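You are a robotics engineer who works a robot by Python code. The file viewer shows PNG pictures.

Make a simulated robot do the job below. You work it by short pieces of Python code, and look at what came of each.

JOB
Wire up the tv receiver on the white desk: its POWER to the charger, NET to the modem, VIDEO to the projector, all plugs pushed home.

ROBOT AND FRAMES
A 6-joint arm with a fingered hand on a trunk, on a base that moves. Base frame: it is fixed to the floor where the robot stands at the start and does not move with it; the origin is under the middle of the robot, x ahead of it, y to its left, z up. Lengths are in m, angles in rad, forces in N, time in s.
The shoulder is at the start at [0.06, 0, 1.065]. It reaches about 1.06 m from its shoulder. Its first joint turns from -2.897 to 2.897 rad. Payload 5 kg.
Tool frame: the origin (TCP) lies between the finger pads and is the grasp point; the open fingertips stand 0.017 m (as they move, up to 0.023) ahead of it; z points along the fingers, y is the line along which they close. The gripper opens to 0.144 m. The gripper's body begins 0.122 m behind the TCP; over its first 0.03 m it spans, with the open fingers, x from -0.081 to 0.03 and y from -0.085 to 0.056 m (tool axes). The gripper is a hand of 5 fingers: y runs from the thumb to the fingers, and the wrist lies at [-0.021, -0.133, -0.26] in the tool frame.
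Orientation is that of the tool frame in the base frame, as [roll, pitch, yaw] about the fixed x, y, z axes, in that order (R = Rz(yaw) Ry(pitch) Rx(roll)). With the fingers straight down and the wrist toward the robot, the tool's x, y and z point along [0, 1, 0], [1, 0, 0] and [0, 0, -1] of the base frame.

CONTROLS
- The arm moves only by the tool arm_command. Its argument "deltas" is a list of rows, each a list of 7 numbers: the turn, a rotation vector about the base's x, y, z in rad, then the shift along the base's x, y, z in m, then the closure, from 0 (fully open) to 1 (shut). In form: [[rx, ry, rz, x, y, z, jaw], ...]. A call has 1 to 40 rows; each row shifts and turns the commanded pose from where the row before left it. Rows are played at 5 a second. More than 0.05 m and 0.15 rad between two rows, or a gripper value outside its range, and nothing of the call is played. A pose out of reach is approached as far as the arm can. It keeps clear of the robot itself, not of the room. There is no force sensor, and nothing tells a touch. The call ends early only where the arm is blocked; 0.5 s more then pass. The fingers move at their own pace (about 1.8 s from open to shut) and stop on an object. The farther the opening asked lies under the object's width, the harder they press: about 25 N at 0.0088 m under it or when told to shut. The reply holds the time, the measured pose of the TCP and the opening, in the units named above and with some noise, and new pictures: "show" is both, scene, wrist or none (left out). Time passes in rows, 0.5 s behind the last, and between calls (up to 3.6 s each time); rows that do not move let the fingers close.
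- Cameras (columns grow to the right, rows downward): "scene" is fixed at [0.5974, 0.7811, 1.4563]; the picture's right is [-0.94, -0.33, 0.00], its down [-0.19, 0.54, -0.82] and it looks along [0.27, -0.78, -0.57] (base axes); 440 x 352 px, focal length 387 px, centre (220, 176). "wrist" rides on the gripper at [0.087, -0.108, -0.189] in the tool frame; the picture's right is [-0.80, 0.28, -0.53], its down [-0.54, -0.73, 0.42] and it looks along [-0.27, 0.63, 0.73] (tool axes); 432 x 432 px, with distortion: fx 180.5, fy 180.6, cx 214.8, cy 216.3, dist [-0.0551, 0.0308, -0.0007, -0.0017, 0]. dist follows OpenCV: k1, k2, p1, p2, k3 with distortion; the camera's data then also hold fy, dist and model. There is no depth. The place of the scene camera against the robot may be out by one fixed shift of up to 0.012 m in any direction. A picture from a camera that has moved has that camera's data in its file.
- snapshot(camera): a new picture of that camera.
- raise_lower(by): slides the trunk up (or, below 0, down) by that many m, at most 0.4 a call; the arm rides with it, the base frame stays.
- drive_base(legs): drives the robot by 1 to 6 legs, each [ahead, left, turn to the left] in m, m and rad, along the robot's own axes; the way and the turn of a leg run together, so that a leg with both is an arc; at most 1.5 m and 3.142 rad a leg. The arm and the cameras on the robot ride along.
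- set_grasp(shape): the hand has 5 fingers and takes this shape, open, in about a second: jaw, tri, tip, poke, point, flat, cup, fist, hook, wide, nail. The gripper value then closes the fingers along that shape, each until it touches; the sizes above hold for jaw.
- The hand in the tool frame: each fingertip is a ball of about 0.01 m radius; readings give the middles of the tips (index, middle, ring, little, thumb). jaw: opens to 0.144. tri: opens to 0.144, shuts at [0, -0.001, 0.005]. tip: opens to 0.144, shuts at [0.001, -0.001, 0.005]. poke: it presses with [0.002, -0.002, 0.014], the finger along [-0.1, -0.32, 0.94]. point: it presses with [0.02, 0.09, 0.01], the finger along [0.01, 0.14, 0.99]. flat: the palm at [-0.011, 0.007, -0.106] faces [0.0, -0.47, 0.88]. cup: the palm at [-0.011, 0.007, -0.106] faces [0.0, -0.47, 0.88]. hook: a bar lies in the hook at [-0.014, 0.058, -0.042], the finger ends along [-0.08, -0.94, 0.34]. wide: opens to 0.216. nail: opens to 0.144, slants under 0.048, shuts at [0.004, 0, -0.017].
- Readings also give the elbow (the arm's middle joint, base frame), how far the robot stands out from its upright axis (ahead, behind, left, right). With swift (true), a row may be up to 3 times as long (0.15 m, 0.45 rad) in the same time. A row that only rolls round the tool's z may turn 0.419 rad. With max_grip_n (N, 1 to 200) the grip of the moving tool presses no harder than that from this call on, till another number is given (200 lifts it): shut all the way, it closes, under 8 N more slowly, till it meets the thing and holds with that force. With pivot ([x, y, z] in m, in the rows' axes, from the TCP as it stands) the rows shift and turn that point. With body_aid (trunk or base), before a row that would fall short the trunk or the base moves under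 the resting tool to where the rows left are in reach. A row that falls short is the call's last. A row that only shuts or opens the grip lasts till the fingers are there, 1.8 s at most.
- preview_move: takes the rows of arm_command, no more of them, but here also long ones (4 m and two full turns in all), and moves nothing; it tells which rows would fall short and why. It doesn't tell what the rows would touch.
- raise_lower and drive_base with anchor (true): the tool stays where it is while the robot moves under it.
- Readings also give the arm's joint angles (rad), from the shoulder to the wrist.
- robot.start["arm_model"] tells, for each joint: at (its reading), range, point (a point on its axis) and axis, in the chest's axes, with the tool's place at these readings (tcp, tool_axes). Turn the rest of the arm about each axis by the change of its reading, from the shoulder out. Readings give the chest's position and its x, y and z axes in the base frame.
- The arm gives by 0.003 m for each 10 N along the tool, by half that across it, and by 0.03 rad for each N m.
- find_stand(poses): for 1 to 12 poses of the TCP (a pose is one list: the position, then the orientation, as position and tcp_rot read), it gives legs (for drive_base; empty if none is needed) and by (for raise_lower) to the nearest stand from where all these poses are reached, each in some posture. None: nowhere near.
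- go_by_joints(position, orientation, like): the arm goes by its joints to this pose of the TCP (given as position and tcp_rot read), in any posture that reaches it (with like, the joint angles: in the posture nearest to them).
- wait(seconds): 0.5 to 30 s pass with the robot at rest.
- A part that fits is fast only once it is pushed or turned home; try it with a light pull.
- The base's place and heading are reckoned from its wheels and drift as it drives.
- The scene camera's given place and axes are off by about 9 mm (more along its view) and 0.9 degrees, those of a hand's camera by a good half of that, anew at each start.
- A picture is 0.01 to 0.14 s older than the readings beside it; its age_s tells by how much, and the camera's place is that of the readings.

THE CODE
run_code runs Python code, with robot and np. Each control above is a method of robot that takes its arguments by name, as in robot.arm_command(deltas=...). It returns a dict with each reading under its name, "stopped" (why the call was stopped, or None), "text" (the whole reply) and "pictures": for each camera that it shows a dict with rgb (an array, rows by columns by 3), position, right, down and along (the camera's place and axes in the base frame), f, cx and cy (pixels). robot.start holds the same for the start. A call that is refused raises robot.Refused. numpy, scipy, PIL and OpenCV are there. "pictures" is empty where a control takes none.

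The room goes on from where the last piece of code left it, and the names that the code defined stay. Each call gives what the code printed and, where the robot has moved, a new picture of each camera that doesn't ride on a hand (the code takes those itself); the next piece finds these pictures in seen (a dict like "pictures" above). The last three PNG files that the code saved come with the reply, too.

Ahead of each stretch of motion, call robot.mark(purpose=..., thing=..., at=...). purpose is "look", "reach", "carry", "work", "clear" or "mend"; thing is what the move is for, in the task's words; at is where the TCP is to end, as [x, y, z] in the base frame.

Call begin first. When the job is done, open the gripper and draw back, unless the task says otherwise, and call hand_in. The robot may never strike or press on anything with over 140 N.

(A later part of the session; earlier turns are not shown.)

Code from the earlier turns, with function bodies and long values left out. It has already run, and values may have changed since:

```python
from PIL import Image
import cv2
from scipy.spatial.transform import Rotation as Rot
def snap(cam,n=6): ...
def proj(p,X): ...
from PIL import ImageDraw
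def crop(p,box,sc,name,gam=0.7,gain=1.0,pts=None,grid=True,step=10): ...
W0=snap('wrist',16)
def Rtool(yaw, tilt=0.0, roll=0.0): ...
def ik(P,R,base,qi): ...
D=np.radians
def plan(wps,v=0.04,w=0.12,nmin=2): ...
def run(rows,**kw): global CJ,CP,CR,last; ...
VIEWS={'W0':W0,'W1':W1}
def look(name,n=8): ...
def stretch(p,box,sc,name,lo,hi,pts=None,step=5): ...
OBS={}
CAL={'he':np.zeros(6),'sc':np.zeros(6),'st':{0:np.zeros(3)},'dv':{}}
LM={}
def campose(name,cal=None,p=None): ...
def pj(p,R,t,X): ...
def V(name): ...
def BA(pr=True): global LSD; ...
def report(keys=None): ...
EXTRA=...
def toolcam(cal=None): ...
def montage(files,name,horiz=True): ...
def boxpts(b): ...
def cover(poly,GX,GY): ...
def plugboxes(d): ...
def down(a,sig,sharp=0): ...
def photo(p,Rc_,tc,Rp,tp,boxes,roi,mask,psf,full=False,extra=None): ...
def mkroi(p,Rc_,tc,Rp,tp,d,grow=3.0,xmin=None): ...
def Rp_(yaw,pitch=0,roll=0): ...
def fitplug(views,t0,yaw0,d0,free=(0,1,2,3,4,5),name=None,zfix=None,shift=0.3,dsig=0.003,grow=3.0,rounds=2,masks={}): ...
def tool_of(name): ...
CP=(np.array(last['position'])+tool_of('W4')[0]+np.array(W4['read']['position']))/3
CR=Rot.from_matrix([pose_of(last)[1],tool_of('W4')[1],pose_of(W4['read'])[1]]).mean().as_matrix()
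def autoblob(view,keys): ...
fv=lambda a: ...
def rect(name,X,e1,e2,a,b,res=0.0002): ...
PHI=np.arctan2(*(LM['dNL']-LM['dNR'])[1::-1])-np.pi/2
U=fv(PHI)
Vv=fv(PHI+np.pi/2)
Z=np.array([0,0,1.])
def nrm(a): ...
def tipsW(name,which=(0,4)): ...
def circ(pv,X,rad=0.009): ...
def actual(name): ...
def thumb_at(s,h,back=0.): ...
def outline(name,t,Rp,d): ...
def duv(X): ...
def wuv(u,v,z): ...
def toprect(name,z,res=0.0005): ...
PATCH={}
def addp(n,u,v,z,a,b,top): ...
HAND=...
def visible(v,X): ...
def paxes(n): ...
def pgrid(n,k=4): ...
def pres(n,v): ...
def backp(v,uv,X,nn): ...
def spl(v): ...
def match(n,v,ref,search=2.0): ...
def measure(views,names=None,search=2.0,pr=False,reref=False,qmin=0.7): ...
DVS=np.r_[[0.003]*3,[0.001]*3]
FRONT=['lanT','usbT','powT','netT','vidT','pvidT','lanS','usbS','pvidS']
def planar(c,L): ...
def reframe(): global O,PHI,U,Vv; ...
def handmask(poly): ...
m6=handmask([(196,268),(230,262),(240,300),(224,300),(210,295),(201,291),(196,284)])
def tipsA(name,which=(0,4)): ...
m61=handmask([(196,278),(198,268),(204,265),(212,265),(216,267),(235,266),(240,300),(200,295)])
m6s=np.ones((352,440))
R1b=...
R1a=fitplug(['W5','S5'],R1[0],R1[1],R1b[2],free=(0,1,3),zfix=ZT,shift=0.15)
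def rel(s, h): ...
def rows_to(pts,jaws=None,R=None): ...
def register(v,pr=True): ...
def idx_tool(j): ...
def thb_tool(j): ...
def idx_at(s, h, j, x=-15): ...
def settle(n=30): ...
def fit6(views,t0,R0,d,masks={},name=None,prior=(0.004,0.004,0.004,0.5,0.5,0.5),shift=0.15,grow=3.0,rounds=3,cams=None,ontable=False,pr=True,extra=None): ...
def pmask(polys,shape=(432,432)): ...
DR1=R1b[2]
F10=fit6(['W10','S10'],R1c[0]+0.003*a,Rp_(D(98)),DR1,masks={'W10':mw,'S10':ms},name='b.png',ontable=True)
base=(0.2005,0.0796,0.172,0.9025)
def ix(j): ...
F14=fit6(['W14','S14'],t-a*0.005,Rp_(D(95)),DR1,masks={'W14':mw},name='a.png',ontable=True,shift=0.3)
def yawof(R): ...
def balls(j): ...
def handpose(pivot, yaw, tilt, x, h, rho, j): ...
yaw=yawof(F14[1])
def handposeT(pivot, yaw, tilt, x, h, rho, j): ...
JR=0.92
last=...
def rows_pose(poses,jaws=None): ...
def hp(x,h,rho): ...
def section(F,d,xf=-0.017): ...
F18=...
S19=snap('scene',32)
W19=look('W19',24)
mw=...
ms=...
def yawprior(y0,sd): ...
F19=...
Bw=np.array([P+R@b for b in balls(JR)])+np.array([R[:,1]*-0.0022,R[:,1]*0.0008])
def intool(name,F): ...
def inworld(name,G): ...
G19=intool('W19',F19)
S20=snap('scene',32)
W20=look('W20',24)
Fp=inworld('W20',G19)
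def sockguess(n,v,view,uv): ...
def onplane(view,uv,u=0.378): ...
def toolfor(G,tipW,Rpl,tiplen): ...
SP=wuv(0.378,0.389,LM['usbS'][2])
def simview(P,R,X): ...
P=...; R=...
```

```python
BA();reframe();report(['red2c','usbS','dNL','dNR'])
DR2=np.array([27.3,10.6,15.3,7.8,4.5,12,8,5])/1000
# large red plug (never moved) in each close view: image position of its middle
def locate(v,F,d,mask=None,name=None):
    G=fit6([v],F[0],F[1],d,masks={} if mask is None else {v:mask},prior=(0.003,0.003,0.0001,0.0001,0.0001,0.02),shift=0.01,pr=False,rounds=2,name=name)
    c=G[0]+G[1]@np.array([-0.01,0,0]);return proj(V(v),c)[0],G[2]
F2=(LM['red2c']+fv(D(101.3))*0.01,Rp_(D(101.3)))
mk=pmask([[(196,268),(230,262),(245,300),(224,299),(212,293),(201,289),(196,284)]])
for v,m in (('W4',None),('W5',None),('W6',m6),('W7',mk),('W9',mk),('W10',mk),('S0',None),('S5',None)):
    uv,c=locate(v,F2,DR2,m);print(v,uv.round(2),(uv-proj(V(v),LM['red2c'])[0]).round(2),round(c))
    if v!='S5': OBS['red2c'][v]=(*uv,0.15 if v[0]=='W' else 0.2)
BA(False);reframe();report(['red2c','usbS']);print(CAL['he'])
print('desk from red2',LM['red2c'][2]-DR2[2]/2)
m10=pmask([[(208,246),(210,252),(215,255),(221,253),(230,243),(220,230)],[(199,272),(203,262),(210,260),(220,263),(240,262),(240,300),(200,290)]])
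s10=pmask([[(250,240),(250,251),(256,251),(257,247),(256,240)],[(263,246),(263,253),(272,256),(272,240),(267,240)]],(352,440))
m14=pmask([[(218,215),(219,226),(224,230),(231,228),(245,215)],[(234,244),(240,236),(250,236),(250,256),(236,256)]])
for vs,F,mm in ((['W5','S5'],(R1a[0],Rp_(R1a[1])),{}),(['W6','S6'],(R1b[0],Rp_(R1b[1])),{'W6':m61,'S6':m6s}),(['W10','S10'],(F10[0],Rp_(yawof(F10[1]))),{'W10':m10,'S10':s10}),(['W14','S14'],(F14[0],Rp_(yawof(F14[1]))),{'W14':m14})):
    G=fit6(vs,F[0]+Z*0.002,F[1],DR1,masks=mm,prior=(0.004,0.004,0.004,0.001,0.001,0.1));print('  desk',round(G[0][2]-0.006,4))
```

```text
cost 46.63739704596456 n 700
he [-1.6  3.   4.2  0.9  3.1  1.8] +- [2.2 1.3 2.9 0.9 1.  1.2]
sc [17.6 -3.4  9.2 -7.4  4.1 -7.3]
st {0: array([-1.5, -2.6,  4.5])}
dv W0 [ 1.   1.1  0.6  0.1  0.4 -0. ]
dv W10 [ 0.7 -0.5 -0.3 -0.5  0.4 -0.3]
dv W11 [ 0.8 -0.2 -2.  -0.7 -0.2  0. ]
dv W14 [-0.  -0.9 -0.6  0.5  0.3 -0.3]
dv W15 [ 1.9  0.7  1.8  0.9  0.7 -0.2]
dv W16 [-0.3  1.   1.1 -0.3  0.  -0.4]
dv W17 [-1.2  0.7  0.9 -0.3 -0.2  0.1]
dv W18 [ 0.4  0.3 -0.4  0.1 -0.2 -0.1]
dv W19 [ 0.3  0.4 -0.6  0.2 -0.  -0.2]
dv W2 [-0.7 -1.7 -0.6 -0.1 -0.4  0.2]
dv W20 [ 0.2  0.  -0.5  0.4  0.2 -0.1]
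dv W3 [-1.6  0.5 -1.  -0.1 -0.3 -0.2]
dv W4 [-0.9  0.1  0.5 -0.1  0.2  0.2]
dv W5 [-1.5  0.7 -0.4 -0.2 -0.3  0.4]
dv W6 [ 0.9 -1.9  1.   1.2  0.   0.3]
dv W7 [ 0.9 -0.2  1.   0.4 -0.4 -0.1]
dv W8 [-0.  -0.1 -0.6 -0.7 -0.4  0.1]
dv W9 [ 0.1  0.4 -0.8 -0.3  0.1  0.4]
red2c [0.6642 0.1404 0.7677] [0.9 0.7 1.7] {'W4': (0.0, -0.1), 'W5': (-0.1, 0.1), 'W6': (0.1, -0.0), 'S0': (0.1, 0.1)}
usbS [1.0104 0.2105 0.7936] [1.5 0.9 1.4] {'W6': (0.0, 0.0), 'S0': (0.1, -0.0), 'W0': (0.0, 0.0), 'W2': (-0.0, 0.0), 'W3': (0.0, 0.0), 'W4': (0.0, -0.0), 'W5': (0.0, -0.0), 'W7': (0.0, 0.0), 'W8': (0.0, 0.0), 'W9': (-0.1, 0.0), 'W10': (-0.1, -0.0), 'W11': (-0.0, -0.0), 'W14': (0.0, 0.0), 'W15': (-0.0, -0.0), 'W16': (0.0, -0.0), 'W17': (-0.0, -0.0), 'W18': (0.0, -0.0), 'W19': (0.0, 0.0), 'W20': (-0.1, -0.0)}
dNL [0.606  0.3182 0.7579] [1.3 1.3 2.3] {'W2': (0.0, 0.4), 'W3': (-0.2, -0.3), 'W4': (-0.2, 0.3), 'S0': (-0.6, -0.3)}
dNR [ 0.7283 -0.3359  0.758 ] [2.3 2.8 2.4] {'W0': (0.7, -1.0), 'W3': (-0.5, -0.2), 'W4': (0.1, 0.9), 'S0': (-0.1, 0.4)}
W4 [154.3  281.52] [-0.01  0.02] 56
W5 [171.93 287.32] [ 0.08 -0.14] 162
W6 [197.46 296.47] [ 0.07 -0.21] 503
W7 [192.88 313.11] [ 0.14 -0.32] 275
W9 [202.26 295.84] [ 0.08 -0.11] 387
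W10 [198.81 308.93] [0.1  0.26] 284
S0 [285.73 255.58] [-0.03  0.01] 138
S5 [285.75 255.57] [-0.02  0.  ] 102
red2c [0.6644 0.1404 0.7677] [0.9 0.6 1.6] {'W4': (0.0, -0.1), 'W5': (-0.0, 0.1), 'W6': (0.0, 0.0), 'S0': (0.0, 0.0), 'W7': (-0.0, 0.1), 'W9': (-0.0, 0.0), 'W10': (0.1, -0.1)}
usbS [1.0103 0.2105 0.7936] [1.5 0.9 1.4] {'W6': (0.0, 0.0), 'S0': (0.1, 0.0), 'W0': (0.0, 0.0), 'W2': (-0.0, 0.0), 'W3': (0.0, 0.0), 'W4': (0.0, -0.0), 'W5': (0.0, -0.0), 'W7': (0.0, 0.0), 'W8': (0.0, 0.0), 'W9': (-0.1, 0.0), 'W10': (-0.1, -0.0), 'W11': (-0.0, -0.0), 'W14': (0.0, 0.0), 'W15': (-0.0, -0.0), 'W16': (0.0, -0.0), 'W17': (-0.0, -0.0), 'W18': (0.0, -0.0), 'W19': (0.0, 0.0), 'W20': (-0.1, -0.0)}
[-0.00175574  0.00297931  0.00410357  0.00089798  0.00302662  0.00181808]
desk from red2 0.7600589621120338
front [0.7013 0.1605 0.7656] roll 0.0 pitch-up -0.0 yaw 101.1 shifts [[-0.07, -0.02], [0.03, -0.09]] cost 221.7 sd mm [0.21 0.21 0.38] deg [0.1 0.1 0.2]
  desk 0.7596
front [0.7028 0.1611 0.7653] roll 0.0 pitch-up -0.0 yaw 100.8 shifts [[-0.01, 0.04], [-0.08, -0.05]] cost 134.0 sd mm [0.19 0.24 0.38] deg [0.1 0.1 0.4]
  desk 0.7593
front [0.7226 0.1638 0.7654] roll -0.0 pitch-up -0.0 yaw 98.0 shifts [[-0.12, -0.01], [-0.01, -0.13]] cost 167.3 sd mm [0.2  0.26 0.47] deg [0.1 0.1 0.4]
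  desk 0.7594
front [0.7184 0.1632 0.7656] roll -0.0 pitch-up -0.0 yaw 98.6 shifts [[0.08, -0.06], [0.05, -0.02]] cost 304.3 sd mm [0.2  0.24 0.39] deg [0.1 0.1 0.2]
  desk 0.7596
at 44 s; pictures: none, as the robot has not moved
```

```python
def ztable(): return LM['usbS'][2]-0.034
ZT=ztable()
def camsT(views):
    # cameras in the tool frame; 'S20' goes with the tool pose of 'W20'
    out={}
    for v in views:
        if v[0]=='W': out[v]=toolcam()
        else:
            P,R=actual('W'+v[1:]);Rs,ts=campose(v);out[v]=(R.T@Rs,R.T@(ts-P))
    return out
m19=pmask([[(208,240),(208,250),(212,255),(218,256),(231,243),(220,230)],[(200,268),(203,260),(209,258),(215,258),(222,260),(240,260),(240,300),(200,290)]])
s19=pmask([[(250,240),(250,255),(262,255),(264,251),(264,244)],[(269,246),(269,254),(272,258),(280,258),(280,240),(274,242)]],(352,440));s20=np.roll(s19,-4,0)
def onT(name,d,sd=0.0004):
    P,R=actual(name);c=boxpts(plugboxes(d)[1])
    return lambda t,Rr:[(((c@Rr.T+t)@R.T+P)[:,2].min()-ztable())/sd]
vs=['W19','W20','S19','S20']
G=fit6(vs,G19[0],G19[1],DR1,masks={'W19':m19,'W20':m19,'S19':s19,'S20':s20},cams=camsT(vs),shift=0.15,extra=onT('W19',DR1),name='a.png')
def showG(G,d=None): print('G front mm',(G[0]*1000).round(2),'axis',G[1][:,0].round(3),'wide',G[1][:,2].round(3))
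showG(G);showG(G19)
def simpath(rows,q):
    P,R=CP.copy(),CR.copy();b=(last['chest position'][0],last['chest position'][1],last['robot x, y, heading'][2],last['chest position'][2])
    for rw in rows:
        P=P+np.array(rw[3:6]);R=Rot.from_rotvec(rw[:3]).as_matrix()@R;q,e=ik(P,R,b,q);print('  ',P.round(3),q.round(2),round(e,4))
SP=wuv(0.378,0.3895,LM['usbS'][2])
PA,RA=toolfor(G,SP-U*0.09+Vv*0.005+Z*0.008,Rp_(D(30),0,D(-90)),0.006)
rows=plan([(np.array([0.735,0.14,0.845]),Rtool(D(85),D(8),D(2)),1.0,0.025),(np.array([0.82,0.115,0.85]),Rtool(D(55),D(10),D(-3)),1.0,0.03),(PA,RA,1.0,0.03)],w=0.11)
simpath(rows,last['joint angles']);print(robot.preview_move(deltas=rows)['text'].split('\n')[0])
```

```text
front [ 0.015  -0.0007  0.015 ] roll 108.6 pitch-up 12.9 yaw -0.4 shifts [[-0.13, -0.02], [0.01, 0.0], [-0.05, 0.04], [0.2, -0.01]] cost 325.9 sd mm [0.15 0.28 0.25] deg [0.9 0.4 0.6]
G front mm [14.96 -0.69 14.96] axis [ 0.975 -0.007  0.223] wide [ 0.064 -0.948 -0.311]
G front mm [14.69  0.1  16.48] axis [0.98  0.009 0.199] wide [ 0.064 -0.959 -0.275]
   [0.714 0.143 0.808] [ 0.23 -0.22  0.    2.39  0.46  0.44 -0.68] 0.0
   [0.725 0.142 0.834] [ 0.19 -0.22  0.    2.3   0.15  0.52 -0.32] 0.0
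   [0.737 0.14  0.845] [ 0.16 -0.21  0.    2.25 -0.04  0.55 -0.05] 0.0
   [0.751 0.136 0.847] [ 0.13 -0.18  0.    2.23 -0.21  0.54  0.21] 0.0
   [0.768 0.131 0.849] [ 0.11 -0.15  0.    2.2  -0.39  0.54  0.48] 0.0
   [0.787 0.125 0.849] [ 0.08 -0.11  0.    2.17 -0.57  0.55  0.75] 0.0
   [0.806 0.119 0.85 ] [ 0.06 -0.07  0.    2.13 -0.74  0.58  0.99] 0.0
   [0.824 0.114 0.85 ] [ 0.03 -0.02  0.    2.09 -0.9   0.64  1.2 ] 0.0
   [0.844 0.109 0.847] [ 0.    0.04  0.    2.05 -1.06  0.7   1.41] 0.0
   [0.864 0.105 0.84 ] [-0.03  0.11  0.    2.01 -1.23  0.78  1.6 ] 0.0
   [0.884 0.101 0.83 ] [-0.07  0.19  0.    1.97 -1.38  0.88  1.77] 0.0
   [0.906 0.097 0.819] [-0.1   0.29  0.    1.91 -1.52  0.99  1.91] 0.0
   [0.916 0.095 0.812] [-0.11  0.35  0.    1.87 -1.57  1.06  1.96] 0.0
every row is in reach
at 44 s; pictures: scene, a.png
```

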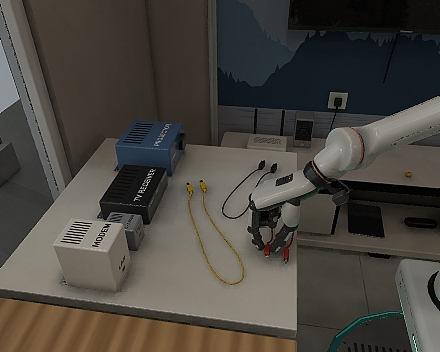

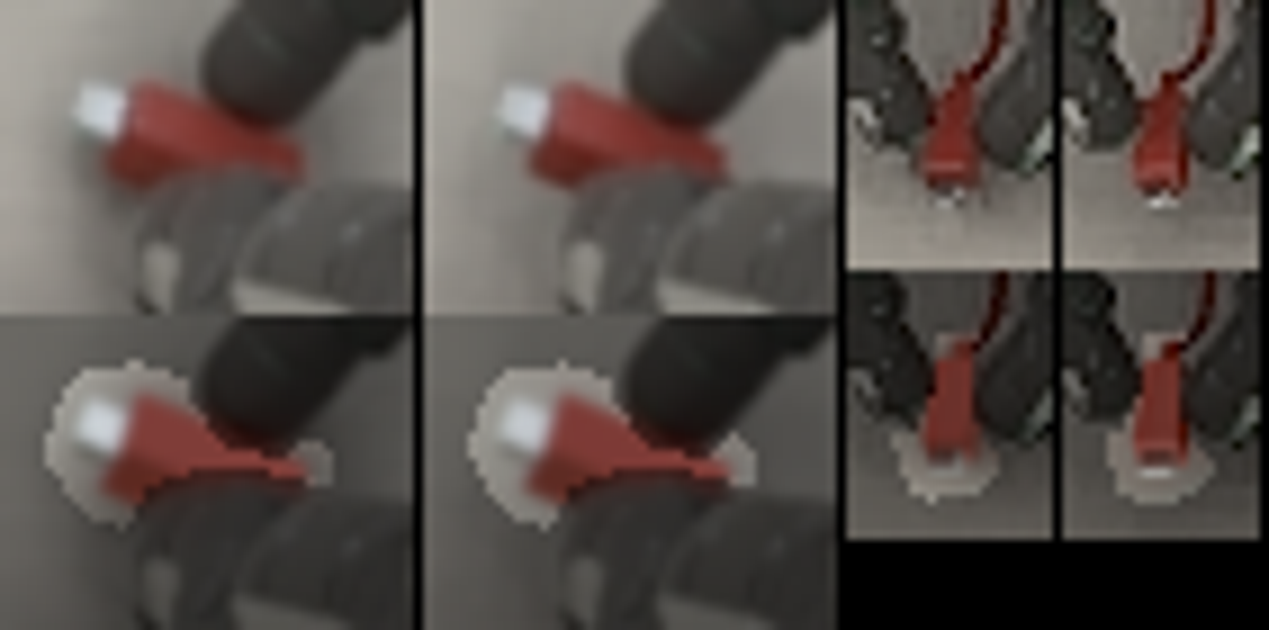

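```python
robot.mark(purpose='carry',thing='POWER lead plug',at=PA.tolist())
r=run(rows);settle()
S21=snap('scene',32);W21=look('W21',96);VIEWS['S21']=S21;register('W21')
Fp=inworld('W21',G)
crop(W21,(0,0,432,432),2.4,'a.png',step=20)
c=proj(V('W21'),SP)[0].astype(int);print(c,W21['rgb'][c[1],c[0]])
stretch(W21,(c[0]-35,c[1]-35,c[0]+35,c[1]+25),16,'b.png',15,60)
c=proj(V('S0'),Fp[0])[0].astype(int)
crop(S21,(c[0]-15,c[1]-15,c[0]+20,c[1]+15),16,'t1.png',gam=0.6,step=5,pts=outline('S0',*Fp,DR1))
crop(W21,(190,240,225,270),16,'t2.png',gam=0.6,step=5,pts=outline('W21',*Fp,DR1));montage(['t1.png','t2.png'],'c.png')
```

```text
t 47.1 stop None pos [0.9172 0.0957 0.8124] err mm [ 0.9  0.9 -0.1] rot err [-0.0007  0.0012 -0.0021] open 0.0105
  idx [0.0006, 0.0139, 0.0053] thumb [0.0005, -0.0142, 0.0051] q [-0.115, 0.346, 0.0, 1.874, -1.576, 1.061, 1.962] chest [0.202, 0.0798, 0.904]
W21 n 11 rms 0.095 dv [-0.2 -1.2 -1.8  1.1  0.3 -0.4] TCP [0.9165 0.0952 0.8125] vs cmd [0.2 0.4 0. ] [-0.0008  0.0008 -0.0037]
[147 215] [38.645832 38.229168 35.90625 ]
at 47 s; pictures: scene, a.png, b.png, c.png
```

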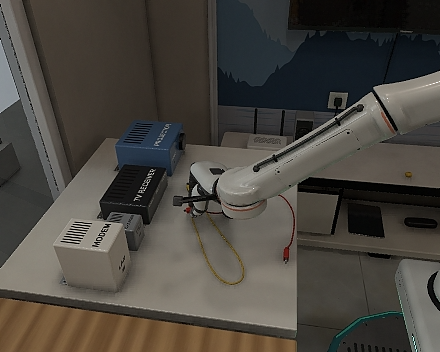

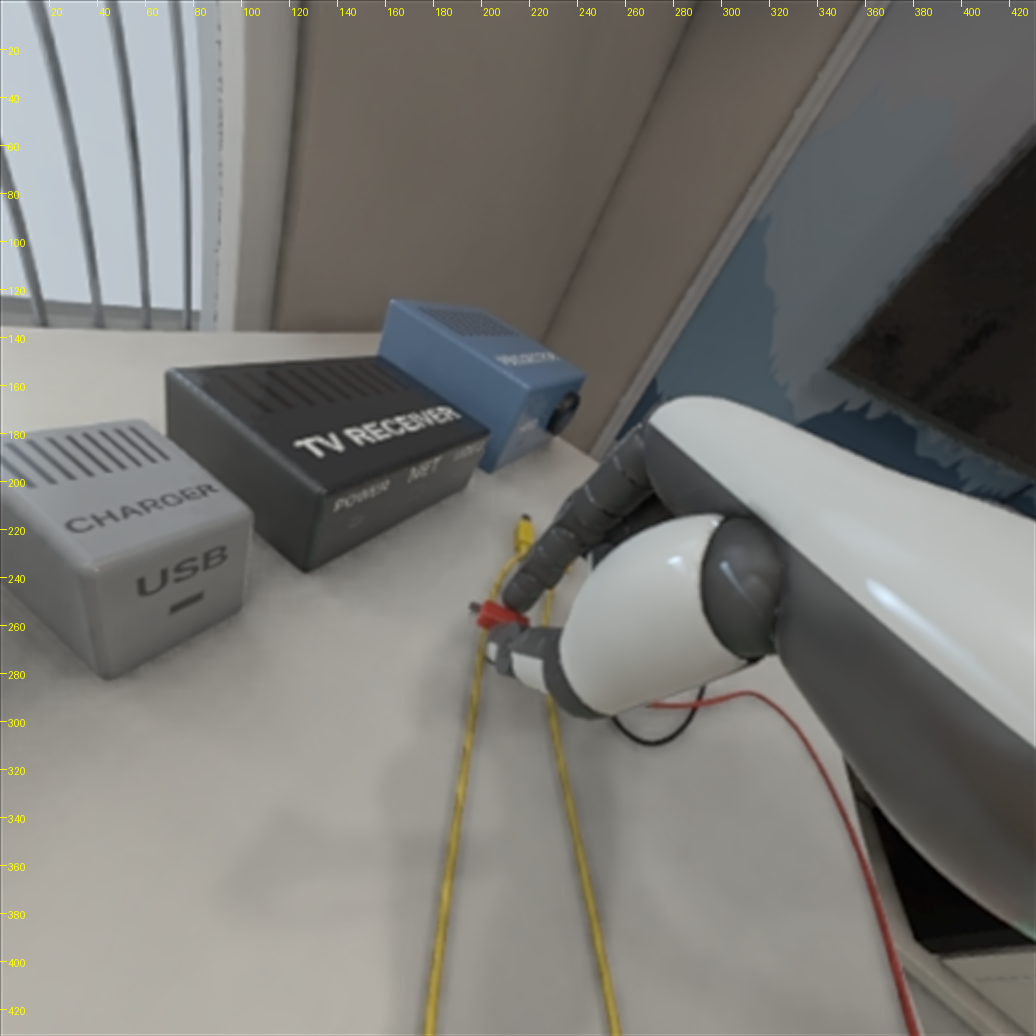

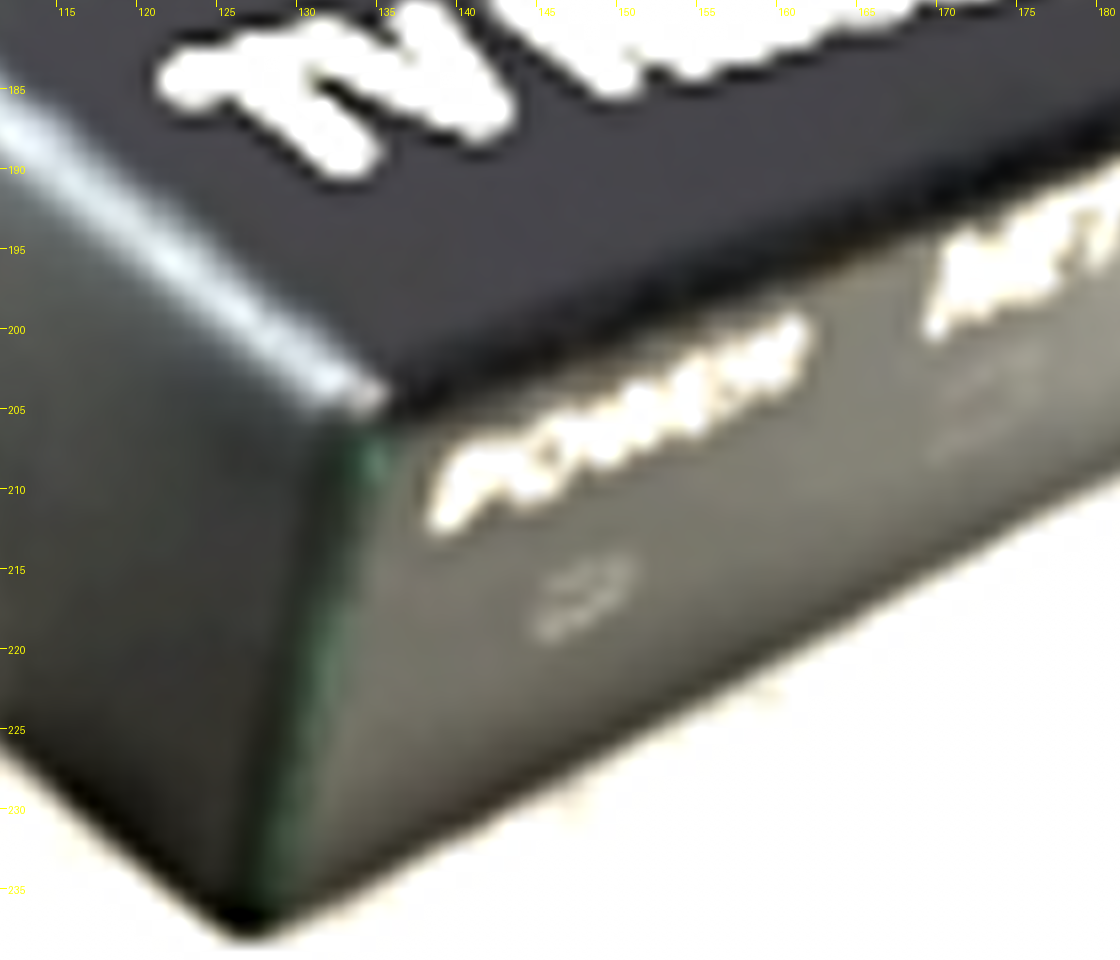

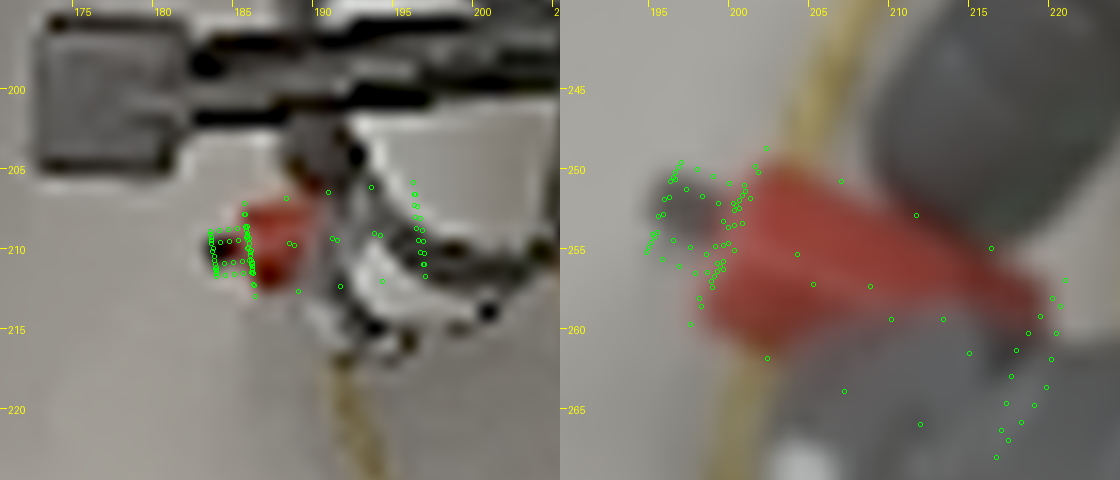

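```python
import inspect
print({k:{a:(b if not hasattr(b,'shape') else np.round(b,4).tolist()) for a,b in v.items()} for k,v in PATCH.items()})
print(list(VIEWS.keys()))
print({k:(np.round(duv(v),4).tolist(),list(OBS.get(k,{}))) for k,v in LM.items()})
```

```text
{'lanT': {'a': 0.023, 'b': 0.012, 'top': False, 'ref': 'W6'}, 'usbT': {'a': 0.022, 'b': 0.011, 'top': False, 'ref': 'W6'}, 'powT': {'a': 0.026, 'b': 0.009, 'top': False, 'ref': 'W6'}, 'netT': {'a': 0.023, 'b': 0.0095, 'top': False, 'ref': 'W6'}, 'vidT': {'a': 0.026, 'b': 0.009, 'top': False, 'ref': 'W6'}, 'pvidT': {'a': 0.028, 'b': 0.012, 'top': False, 'ref': 'W6'}, 'lanS': {'a': 0.014, 'b': 0.01, 'top': False, 'ref': 'W6'}, 'usbS': {'a': 0.014, 'b': 0.01, 'top': False, 'ref': 'W6'}, 'pvidS': {'a': 0.014, 'b': 0.01, 'top': False, 'ref': 'W6'}, 'recA': {'a': 0.026, 'b': 0.018, 'top': True, 'ref': 'S0'}, 'recB': {'a': 0.026, 'b': 0.018, 'top': True, 'ref': 'S0'}, 'recC': {'a': 0.026, 'b': 0.018, 'top': True, 'ref': 'S0'}, 'recV1': {'a': 0.026, 'b': 0.03, 'top': True, 'ref': None, 'off': True}, 'recV2': {'a': 0.026, 'b': 0.03, 'top': True, 'ref': None, 'off': True}, 'modT': {'a': 0.039, 'b': 0.015, 'top': True, 'ref': 'S0'}, 'modV': {'a': 0.038, 'b': 0.026, 'top': True, 'ref': 'S0'}, 'chgT': {'a': 0.025, 'b': 0.009, 'top': True, 'ref': None, 'off': True}, 'prjA': {'a': 0.035, 'b': 0.02, 'top': True, 'ref': 'S0'}, 'prjB': {'a': 0.035, 'b': 0.02, 'top': True, 'ref': 'S0'}, 'prjV': {'a': 0.035, 'b': 0.04, 'top': True, 'ref': 'S0'}}
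['W0', 'W1', 'W2', 'W3', 'W4', 'S0', 'W5', 'W6', 'S5', 'S6', 'W7', 'S7', 'W8', 'S8', 'W8b', 'W9', 'S9', 'W10', 'S10', 'W11', 'S11', 'W12', 'S12', 'W13', 'S13', 'W14', 'S14', 'W15', 'S15', 'W16', 'S16', 'W17', 'S17', 'W18', 'S18', 'W19', 'S19', 'W20', 'S20', 'W21', 'S21']
{'lan': ([0.3807, 0.5954, 0.7909], []), 'usb': ([0.3808, 0.4851, 0.7903], []), 'pvid': ([0.38, 0.1591, 0.7895], []), 'red1': ([0.0657, 0.4774, 0.769], ['W2', 'W3', 'W4', 'S0', 'W5']), 'red2': ([0.0263, 0.473, 0.7703], ['W2', 'W3', 'W4', 'S0', 'W5']), 'yel1': ([0.3073, 0.2615, 0.7689], ['W0', 'W2', 'W3', 'S0']), 'yel2': ([0.2716, 0.2443, 0.7702], ['W0', 'W2', 'W3', 'S0']), 'blk1': ([0.1106, 0.1082, 0.7698], ['W0', 'S0']), 'blk2': ([0.0725, 0.1197, 0.77], ['W0', 'S0']), 'wallplug': ([-0.2011, -0.6555, 0.6598], ['W0', 'W2', 'S0']), 'cap': ([-0.5115, -0.3752, 0.4629], ['W0', 'W2', 'S0']), 'dNR': ([0.0016, 0.0015, 0.7597], ['W0', 'W3', 'W4', 'S0']), 'dFR': ([0.6763, 0.0004, 0.7603], ['W0', 'S0']), 'dNL': ([0.0014, 0.6655, 0.7596], ['W2', 'W3', 'W4', 'S0']), 'spk': ([-0.049, -0.5447, 0.5422], ['W3', 'W4', 'S0']), 'lanT': ([0.3781, 0.5957, 0.8154], ['W6', 'S0', 'W2', 'W3', 'W4', 'W5', 'W7', 'W8', 'W9', 'W10', 'W11', 'W14', 'W15', 'W16', 'W17', 'W18', 'W19', 'W20']), 'usbT': ([0.378, 0.486, 0.8156], ['W6', 'S0', 'W0', 'W2', 'W3', 'W4', 'W5', 'W7', 'W8', 'W9', 'W10', 'W11', 'W14', 'W15', 'W16', 'W17', 'W18', 'W19', 'W20', 'W21']), 'powT': ([0.3781, 0.3901, 0.8157], ['W6', 'S0', 'W0', 'W2', 'W3', 'W4', 'W5', 'W7', 'W8', 'W9', 'W10', 'W11', 'W14', 'W15', 'W16', 'W17', 'W18', 'W19', 'W21']), 'netT': ([0.378, 0.3326, 0.8155], ['W6', 'S0', 'W0', 'W2', 'W5', 'W7', 'W8', 'W9', 'W10', 'W11', 'W14', 'W15', 'W16', 'W17', 'W21']), 'vidT': ([0.378, 0.2754, 0.8157], ['W6', 'W0', 'W2', 'W5', 'W7', 'W8', 'W9', 'W10', 'W11', 'W14',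 'W15', 'W16', 'W17', 'W21']), 'pvidT': ([0.378, 0.1637, 0.8157], ['W6', 'S0', 'W0', 'W2', 'W5', 'W7', 'W8', 'W9', 'W10', 'W11', 'W14', 'W15', 'W16', 'W17', 'W21']), 'lanS': ([0.378, 0.5956, 0.7953], ['W6', 'S0', 'W2', 'W3', 'W4', 'W5', 'W7', 'W8', 'W9', 'W10', 'W11', 'W14', 'W15', 'W16', 'W17', 'W18', 'W19', 'W20']), 'usbS': ([0.3779, 0.486, 0.7953], ['W6', 'S0', 'W0', 'W2', 'W3', 'W4', 'W5', 'W7', 'W8', 'W9', 'W10', 'W11', 'W14', 'W15', 'W16', 'W17', 'W18', 'W19', 'W20', 'W21']), 'pvidS': ([0.378, 0.1637, 0.7954], ['W6', 'W0', 'W2', 'W5', 'W7', 'W8', 'W9', 'W10', 'W11', 'W14', 'W15', 'W21']), 'recA': ([0.4115, 0.3861, 0.827], ['S0', 'W0', 'W2', 'W3', 'W4', 'W5', 'W6', 'W7', 'W8', 'W9', 'W10', 'W11', 'W14', 'W15', 'W16', 'W17', 'W18', 'W19', 'W20', 'W21']), 'recB': ([0.4113, 0.3367, 0.8271], ['S0', 'W0', 'W2', 'W5', 'W6', 'W7', 'W8', 'W9', 'W10', 'W11', 'W14', 'W15', 'W16', 'W17', 'W18', 'W19', 'W21']), 'recC': ([0.4112, 0.2797, 0.8269], ['S0', 'W0', 'W2', 'W5', 'W6', 'W7', 'W8', 'W9', 'W10', 'W11', 'W14', 'W15', 'W16', 'W17', 'W18', 'W19', 'W21']), 'recV1': ([0.4725, 0.3781, 0.8217], []), 'recV2': ([0.4719, 0.2836, 0.8219], []), 'modT': ([0.4081, 0.5969, 0.8918], ['S0', 'W2', 'W3', 'W4']), 'modV': ([0.4635, 0.5972, 0.8919], ['S0', 'W2', 'W3', 'W4', 'W20']), 'chgT': ([0.3976, 0.4888, 0.8305], []), 'prjA': ([0.4213, 0.1583, 0.8617], ['S0', 'W2', 'W5', 'W8', 'W9', 'W10', 'W11', 'W14', 'W17', 'W21']), 'prjB': ([0.4208, 0.0856, 0.8619], ['S0', 'W0', 'W2']), 'prjV': ([0.4943, 0.1597, 0.8617], ['S0', 'W2', 'W5', 'W8', 'W9', 'W10', 'W11', 'W14', 'W16', 'W17']), 'red2c': ([0.026, 0.4806, 0.7693], ['W4', 'W5', 'W6', 'S0', 'W7', 'W9', 'W10'])}
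at 47 s; pictures: none, as the robot has not moved
```

```python
print('ztable',ztable(),'PHI',np.degrees(PHI),'SP',duv(SP))
crop(VIEWS['W21'],(0,0,432,432),2.5,'a.png',gam=0.7,step=50,pts=proj(V('W21'),[SP]))
X=wuv(0.378,0.41,0.805)
im=rect('W21',X,-Vv,Z,0.11,0.035,0.00016)
Image.fromarray((np.clip(im/255,0,1)**0.5*255).astype(np.uint8)).save('b.png')
crop(VIEWS['S21'],(0,0,440,352),2.5,'c.png',gam=0.7,step=50)
```

```text
ztable 0.7613404682558523 PHI 10.595466316706736 SP [0.37981386 0.38902642 0.79364612]
at 47 s; pictures: a.png, b.png, c.png
```

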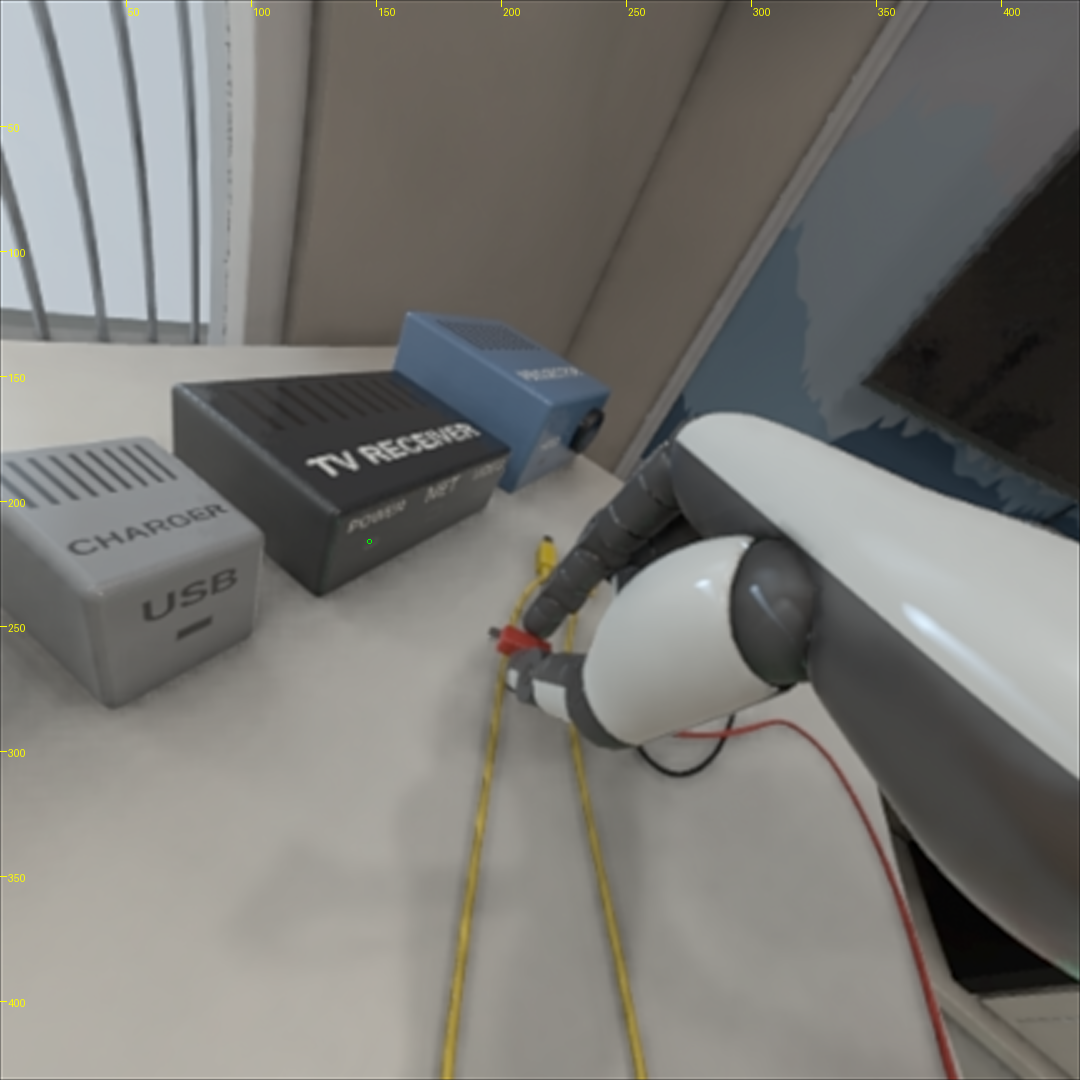

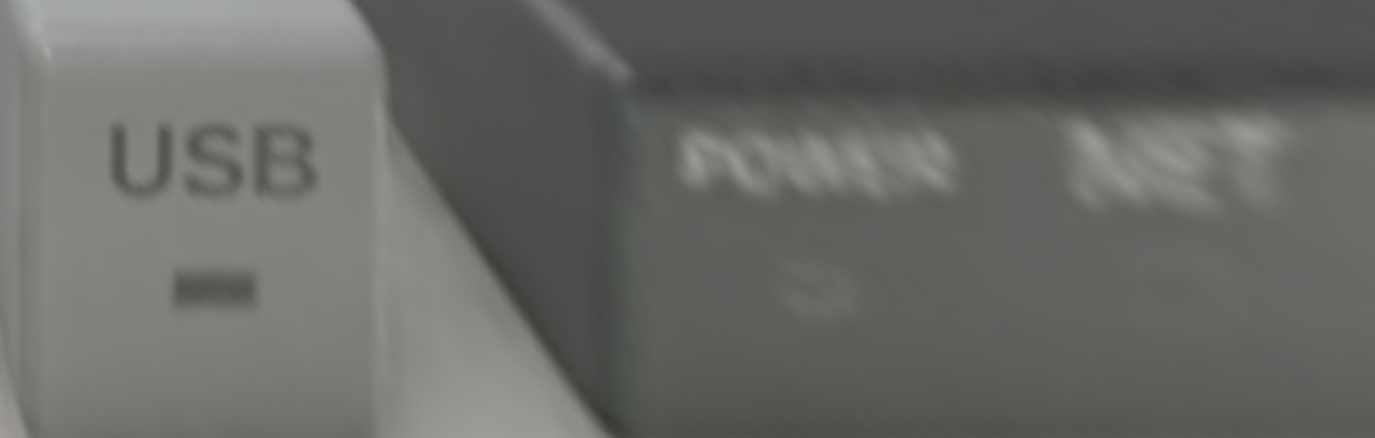

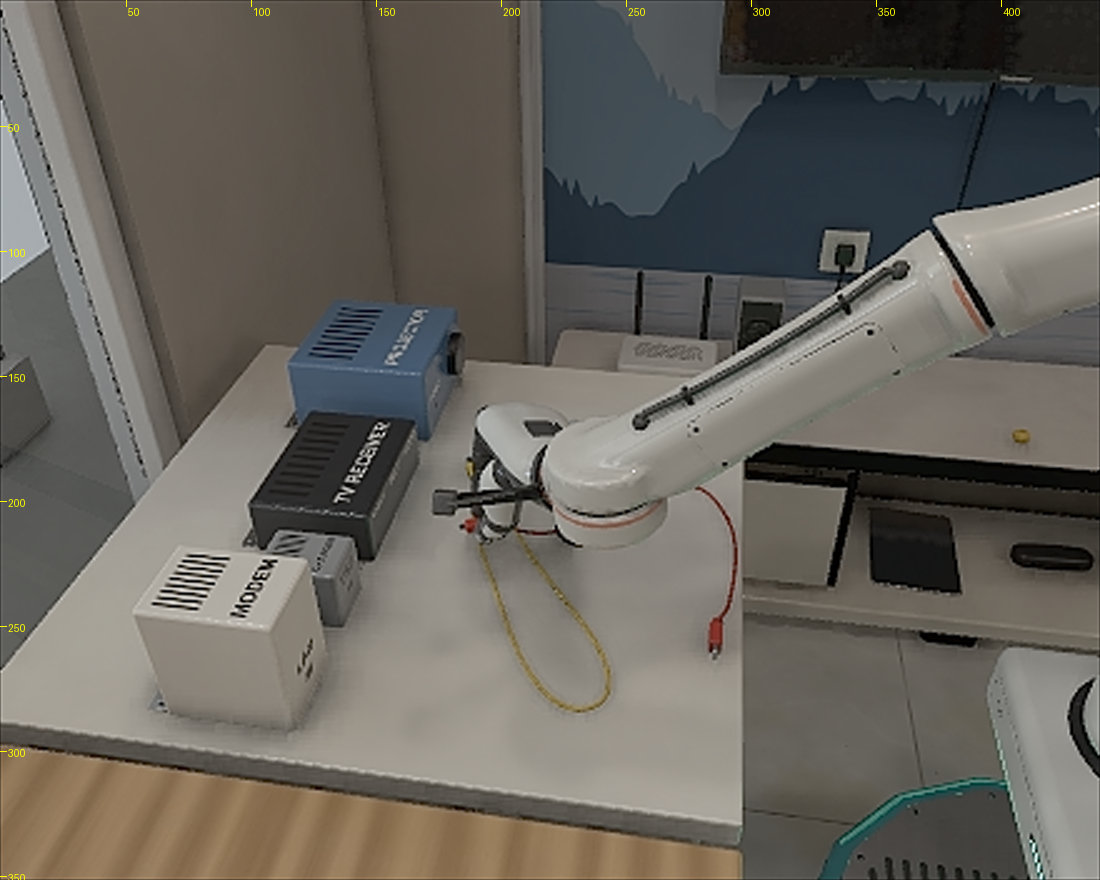

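```python
X=wuv(0.378,0.41,0.805)
ims=[]
for v in ['W6','W7','W9','W17','W21']:
    im=rect(v,X,-Vv,Z,0.11,0.022,0.00016);im=Image.fromarray((np.clip(im/255,0,1)**0.5*255).astype(np.uint8));d=ImageDraw.Draw(im)
    for k in ['usbT','usbS','powT','netT']:
        a=duv(LM[k]);x=(0.41-a[1]+0.11)/0.00016;y=(0.022-(a[2]-0.805))/0.00016;d.line([x-5,y,x+5,y],fill=(0,255,0));d.line([x,y-5,x,y+5],fill=(0,255,0))
    d.text((3,3),v+' '+str(duv(campose(v)[1]).round(3)),fill=(255,255,0));ims.append(np.array(im))
Image.fromarray(np.vstack(ims)).save('a.png')
report(['usbS','usbT','powT','netT'])
print({k:(v*1000).round(1) for k,v in CAL['dv'].items()});print((CAL['he']*1000).round(1),(CAL['sc']*1000).round(1),DVS)
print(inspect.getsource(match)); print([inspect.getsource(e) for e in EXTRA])
```

```text
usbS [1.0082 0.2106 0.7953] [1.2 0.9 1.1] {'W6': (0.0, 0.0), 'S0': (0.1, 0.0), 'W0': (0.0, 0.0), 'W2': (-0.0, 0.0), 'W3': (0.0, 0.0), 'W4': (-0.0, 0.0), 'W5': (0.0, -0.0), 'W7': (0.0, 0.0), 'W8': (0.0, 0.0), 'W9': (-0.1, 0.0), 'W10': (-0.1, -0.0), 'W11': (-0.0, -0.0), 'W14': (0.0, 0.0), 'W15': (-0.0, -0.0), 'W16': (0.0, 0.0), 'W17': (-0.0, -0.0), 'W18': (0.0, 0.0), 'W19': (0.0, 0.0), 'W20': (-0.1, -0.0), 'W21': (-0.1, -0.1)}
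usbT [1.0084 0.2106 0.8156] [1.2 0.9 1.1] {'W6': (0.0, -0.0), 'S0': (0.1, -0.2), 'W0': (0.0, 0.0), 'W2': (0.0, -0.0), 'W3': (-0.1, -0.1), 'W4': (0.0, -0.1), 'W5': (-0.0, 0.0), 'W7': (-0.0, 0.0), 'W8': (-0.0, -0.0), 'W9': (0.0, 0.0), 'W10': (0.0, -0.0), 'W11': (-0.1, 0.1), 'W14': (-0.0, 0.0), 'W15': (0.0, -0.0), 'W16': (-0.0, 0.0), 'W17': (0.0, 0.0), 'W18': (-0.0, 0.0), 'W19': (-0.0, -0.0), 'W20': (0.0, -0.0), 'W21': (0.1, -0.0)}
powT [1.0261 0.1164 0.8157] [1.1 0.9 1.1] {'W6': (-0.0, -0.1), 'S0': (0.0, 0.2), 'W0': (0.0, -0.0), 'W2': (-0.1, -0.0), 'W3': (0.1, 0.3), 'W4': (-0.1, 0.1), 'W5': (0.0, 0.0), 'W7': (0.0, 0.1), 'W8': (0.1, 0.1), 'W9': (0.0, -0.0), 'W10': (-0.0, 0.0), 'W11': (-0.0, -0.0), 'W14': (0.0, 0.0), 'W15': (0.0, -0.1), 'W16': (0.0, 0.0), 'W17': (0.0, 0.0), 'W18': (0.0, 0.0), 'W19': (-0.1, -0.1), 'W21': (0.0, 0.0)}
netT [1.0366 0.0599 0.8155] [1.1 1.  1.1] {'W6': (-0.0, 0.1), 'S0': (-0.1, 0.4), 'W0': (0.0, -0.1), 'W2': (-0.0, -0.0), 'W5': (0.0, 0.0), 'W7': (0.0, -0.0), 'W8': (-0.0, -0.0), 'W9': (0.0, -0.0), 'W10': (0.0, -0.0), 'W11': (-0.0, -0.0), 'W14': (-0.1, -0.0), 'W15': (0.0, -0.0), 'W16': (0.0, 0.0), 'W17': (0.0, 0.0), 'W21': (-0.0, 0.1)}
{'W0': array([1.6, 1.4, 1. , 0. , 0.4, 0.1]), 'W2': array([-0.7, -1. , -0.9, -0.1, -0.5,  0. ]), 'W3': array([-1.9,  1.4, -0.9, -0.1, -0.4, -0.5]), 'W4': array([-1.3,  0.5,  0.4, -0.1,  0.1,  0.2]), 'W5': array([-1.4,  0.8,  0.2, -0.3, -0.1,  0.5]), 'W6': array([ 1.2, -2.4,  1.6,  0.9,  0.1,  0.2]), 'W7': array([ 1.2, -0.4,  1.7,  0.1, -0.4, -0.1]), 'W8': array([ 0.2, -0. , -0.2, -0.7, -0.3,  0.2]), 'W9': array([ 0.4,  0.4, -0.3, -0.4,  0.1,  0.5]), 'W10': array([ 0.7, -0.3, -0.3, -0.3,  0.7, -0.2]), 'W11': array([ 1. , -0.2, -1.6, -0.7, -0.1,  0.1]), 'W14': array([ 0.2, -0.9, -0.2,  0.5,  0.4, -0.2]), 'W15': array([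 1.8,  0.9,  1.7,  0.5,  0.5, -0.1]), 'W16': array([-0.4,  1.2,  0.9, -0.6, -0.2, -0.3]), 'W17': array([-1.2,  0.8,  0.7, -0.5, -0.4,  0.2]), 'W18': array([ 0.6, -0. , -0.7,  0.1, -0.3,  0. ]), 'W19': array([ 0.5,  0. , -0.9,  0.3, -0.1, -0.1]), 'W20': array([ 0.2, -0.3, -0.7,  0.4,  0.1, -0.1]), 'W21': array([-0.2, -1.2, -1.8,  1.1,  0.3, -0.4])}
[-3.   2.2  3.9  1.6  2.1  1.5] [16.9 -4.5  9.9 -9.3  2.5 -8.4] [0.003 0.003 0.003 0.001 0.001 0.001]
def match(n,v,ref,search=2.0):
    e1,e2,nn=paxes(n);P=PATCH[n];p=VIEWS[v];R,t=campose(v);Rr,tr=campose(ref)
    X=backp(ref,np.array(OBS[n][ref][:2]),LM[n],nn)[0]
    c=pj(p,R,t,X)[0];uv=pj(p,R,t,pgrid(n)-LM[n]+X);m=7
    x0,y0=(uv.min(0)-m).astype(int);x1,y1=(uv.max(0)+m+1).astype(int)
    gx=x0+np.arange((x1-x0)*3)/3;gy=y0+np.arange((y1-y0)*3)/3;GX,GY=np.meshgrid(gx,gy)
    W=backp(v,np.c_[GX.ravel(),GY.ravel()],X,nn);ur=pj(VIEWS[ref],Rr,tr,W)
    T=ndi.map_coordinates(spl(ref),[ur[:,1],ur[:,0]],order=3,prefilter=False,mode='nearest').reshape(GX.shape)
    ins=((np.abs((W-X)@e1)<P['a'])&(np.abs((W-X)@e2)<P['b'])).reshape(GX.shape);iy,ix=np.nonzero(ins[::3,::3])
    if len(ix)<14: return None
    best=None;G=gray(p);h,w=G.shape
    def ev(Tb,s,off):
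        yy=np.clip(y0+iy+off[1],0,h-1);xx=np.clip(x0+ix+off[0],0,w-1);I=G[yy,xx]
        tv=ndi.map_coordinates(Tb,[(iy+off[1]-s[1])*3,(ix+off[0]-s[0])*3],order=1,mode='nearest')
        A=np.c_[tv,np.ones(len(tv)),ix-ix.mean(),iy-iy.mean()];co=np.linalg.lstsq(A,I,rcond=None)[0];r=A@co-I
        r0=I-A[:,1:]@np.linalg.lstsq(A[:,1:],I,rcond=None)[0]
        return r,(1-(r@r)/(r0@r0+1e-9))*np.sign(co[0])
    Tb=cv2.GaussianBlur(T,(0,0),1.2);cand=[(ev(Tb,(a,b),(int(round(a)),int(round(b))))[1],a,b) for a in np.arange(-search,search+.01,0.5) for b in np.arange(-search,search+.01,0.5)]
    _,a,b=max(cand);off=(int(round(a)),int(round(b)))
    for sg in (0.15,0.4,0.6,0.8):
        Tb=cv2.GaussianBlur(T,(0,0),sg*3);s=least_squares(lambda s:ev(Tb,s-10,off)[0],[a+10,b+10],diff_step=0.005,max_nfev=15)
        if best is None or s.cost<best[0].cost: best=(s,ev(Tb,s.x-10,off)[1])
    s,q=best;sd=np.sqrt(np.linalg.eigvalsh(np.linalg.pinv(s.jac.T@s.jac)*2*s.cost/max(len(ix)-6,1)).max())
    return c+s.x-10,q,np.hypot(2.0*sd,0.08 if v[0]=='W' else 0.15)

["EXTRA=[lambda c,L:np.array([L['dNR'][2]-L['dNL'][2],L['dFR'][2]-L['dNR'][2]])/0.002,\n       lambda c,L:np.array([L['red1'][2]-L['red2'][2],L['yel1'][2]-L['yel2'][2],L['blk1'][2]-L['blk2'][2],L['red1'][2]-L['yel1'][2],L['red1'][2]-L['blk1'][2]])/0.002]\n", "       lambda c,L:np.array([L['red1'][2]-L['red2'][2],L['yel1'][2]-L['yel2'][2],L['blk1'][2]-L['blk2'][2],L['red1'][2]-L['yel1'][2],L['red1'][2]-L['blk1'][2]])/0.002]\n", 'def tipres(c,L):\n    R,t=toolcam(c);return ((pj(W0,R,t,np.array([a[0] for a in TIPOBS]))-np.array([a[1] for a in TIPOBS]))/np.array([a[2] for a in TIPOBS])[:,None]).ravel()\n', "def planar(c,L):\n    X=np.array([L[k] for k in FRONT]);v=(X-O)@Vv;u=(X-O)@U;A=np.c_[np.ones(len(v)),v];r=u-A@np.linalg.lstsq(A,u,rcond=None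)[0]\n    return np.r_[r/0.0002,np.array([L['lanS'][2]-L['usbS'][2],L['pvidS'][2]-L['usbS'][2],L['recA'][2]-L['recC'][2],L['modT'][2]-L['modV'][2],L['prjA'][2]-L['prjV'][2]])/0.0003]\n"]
at 47 s; pictures: a.png
```

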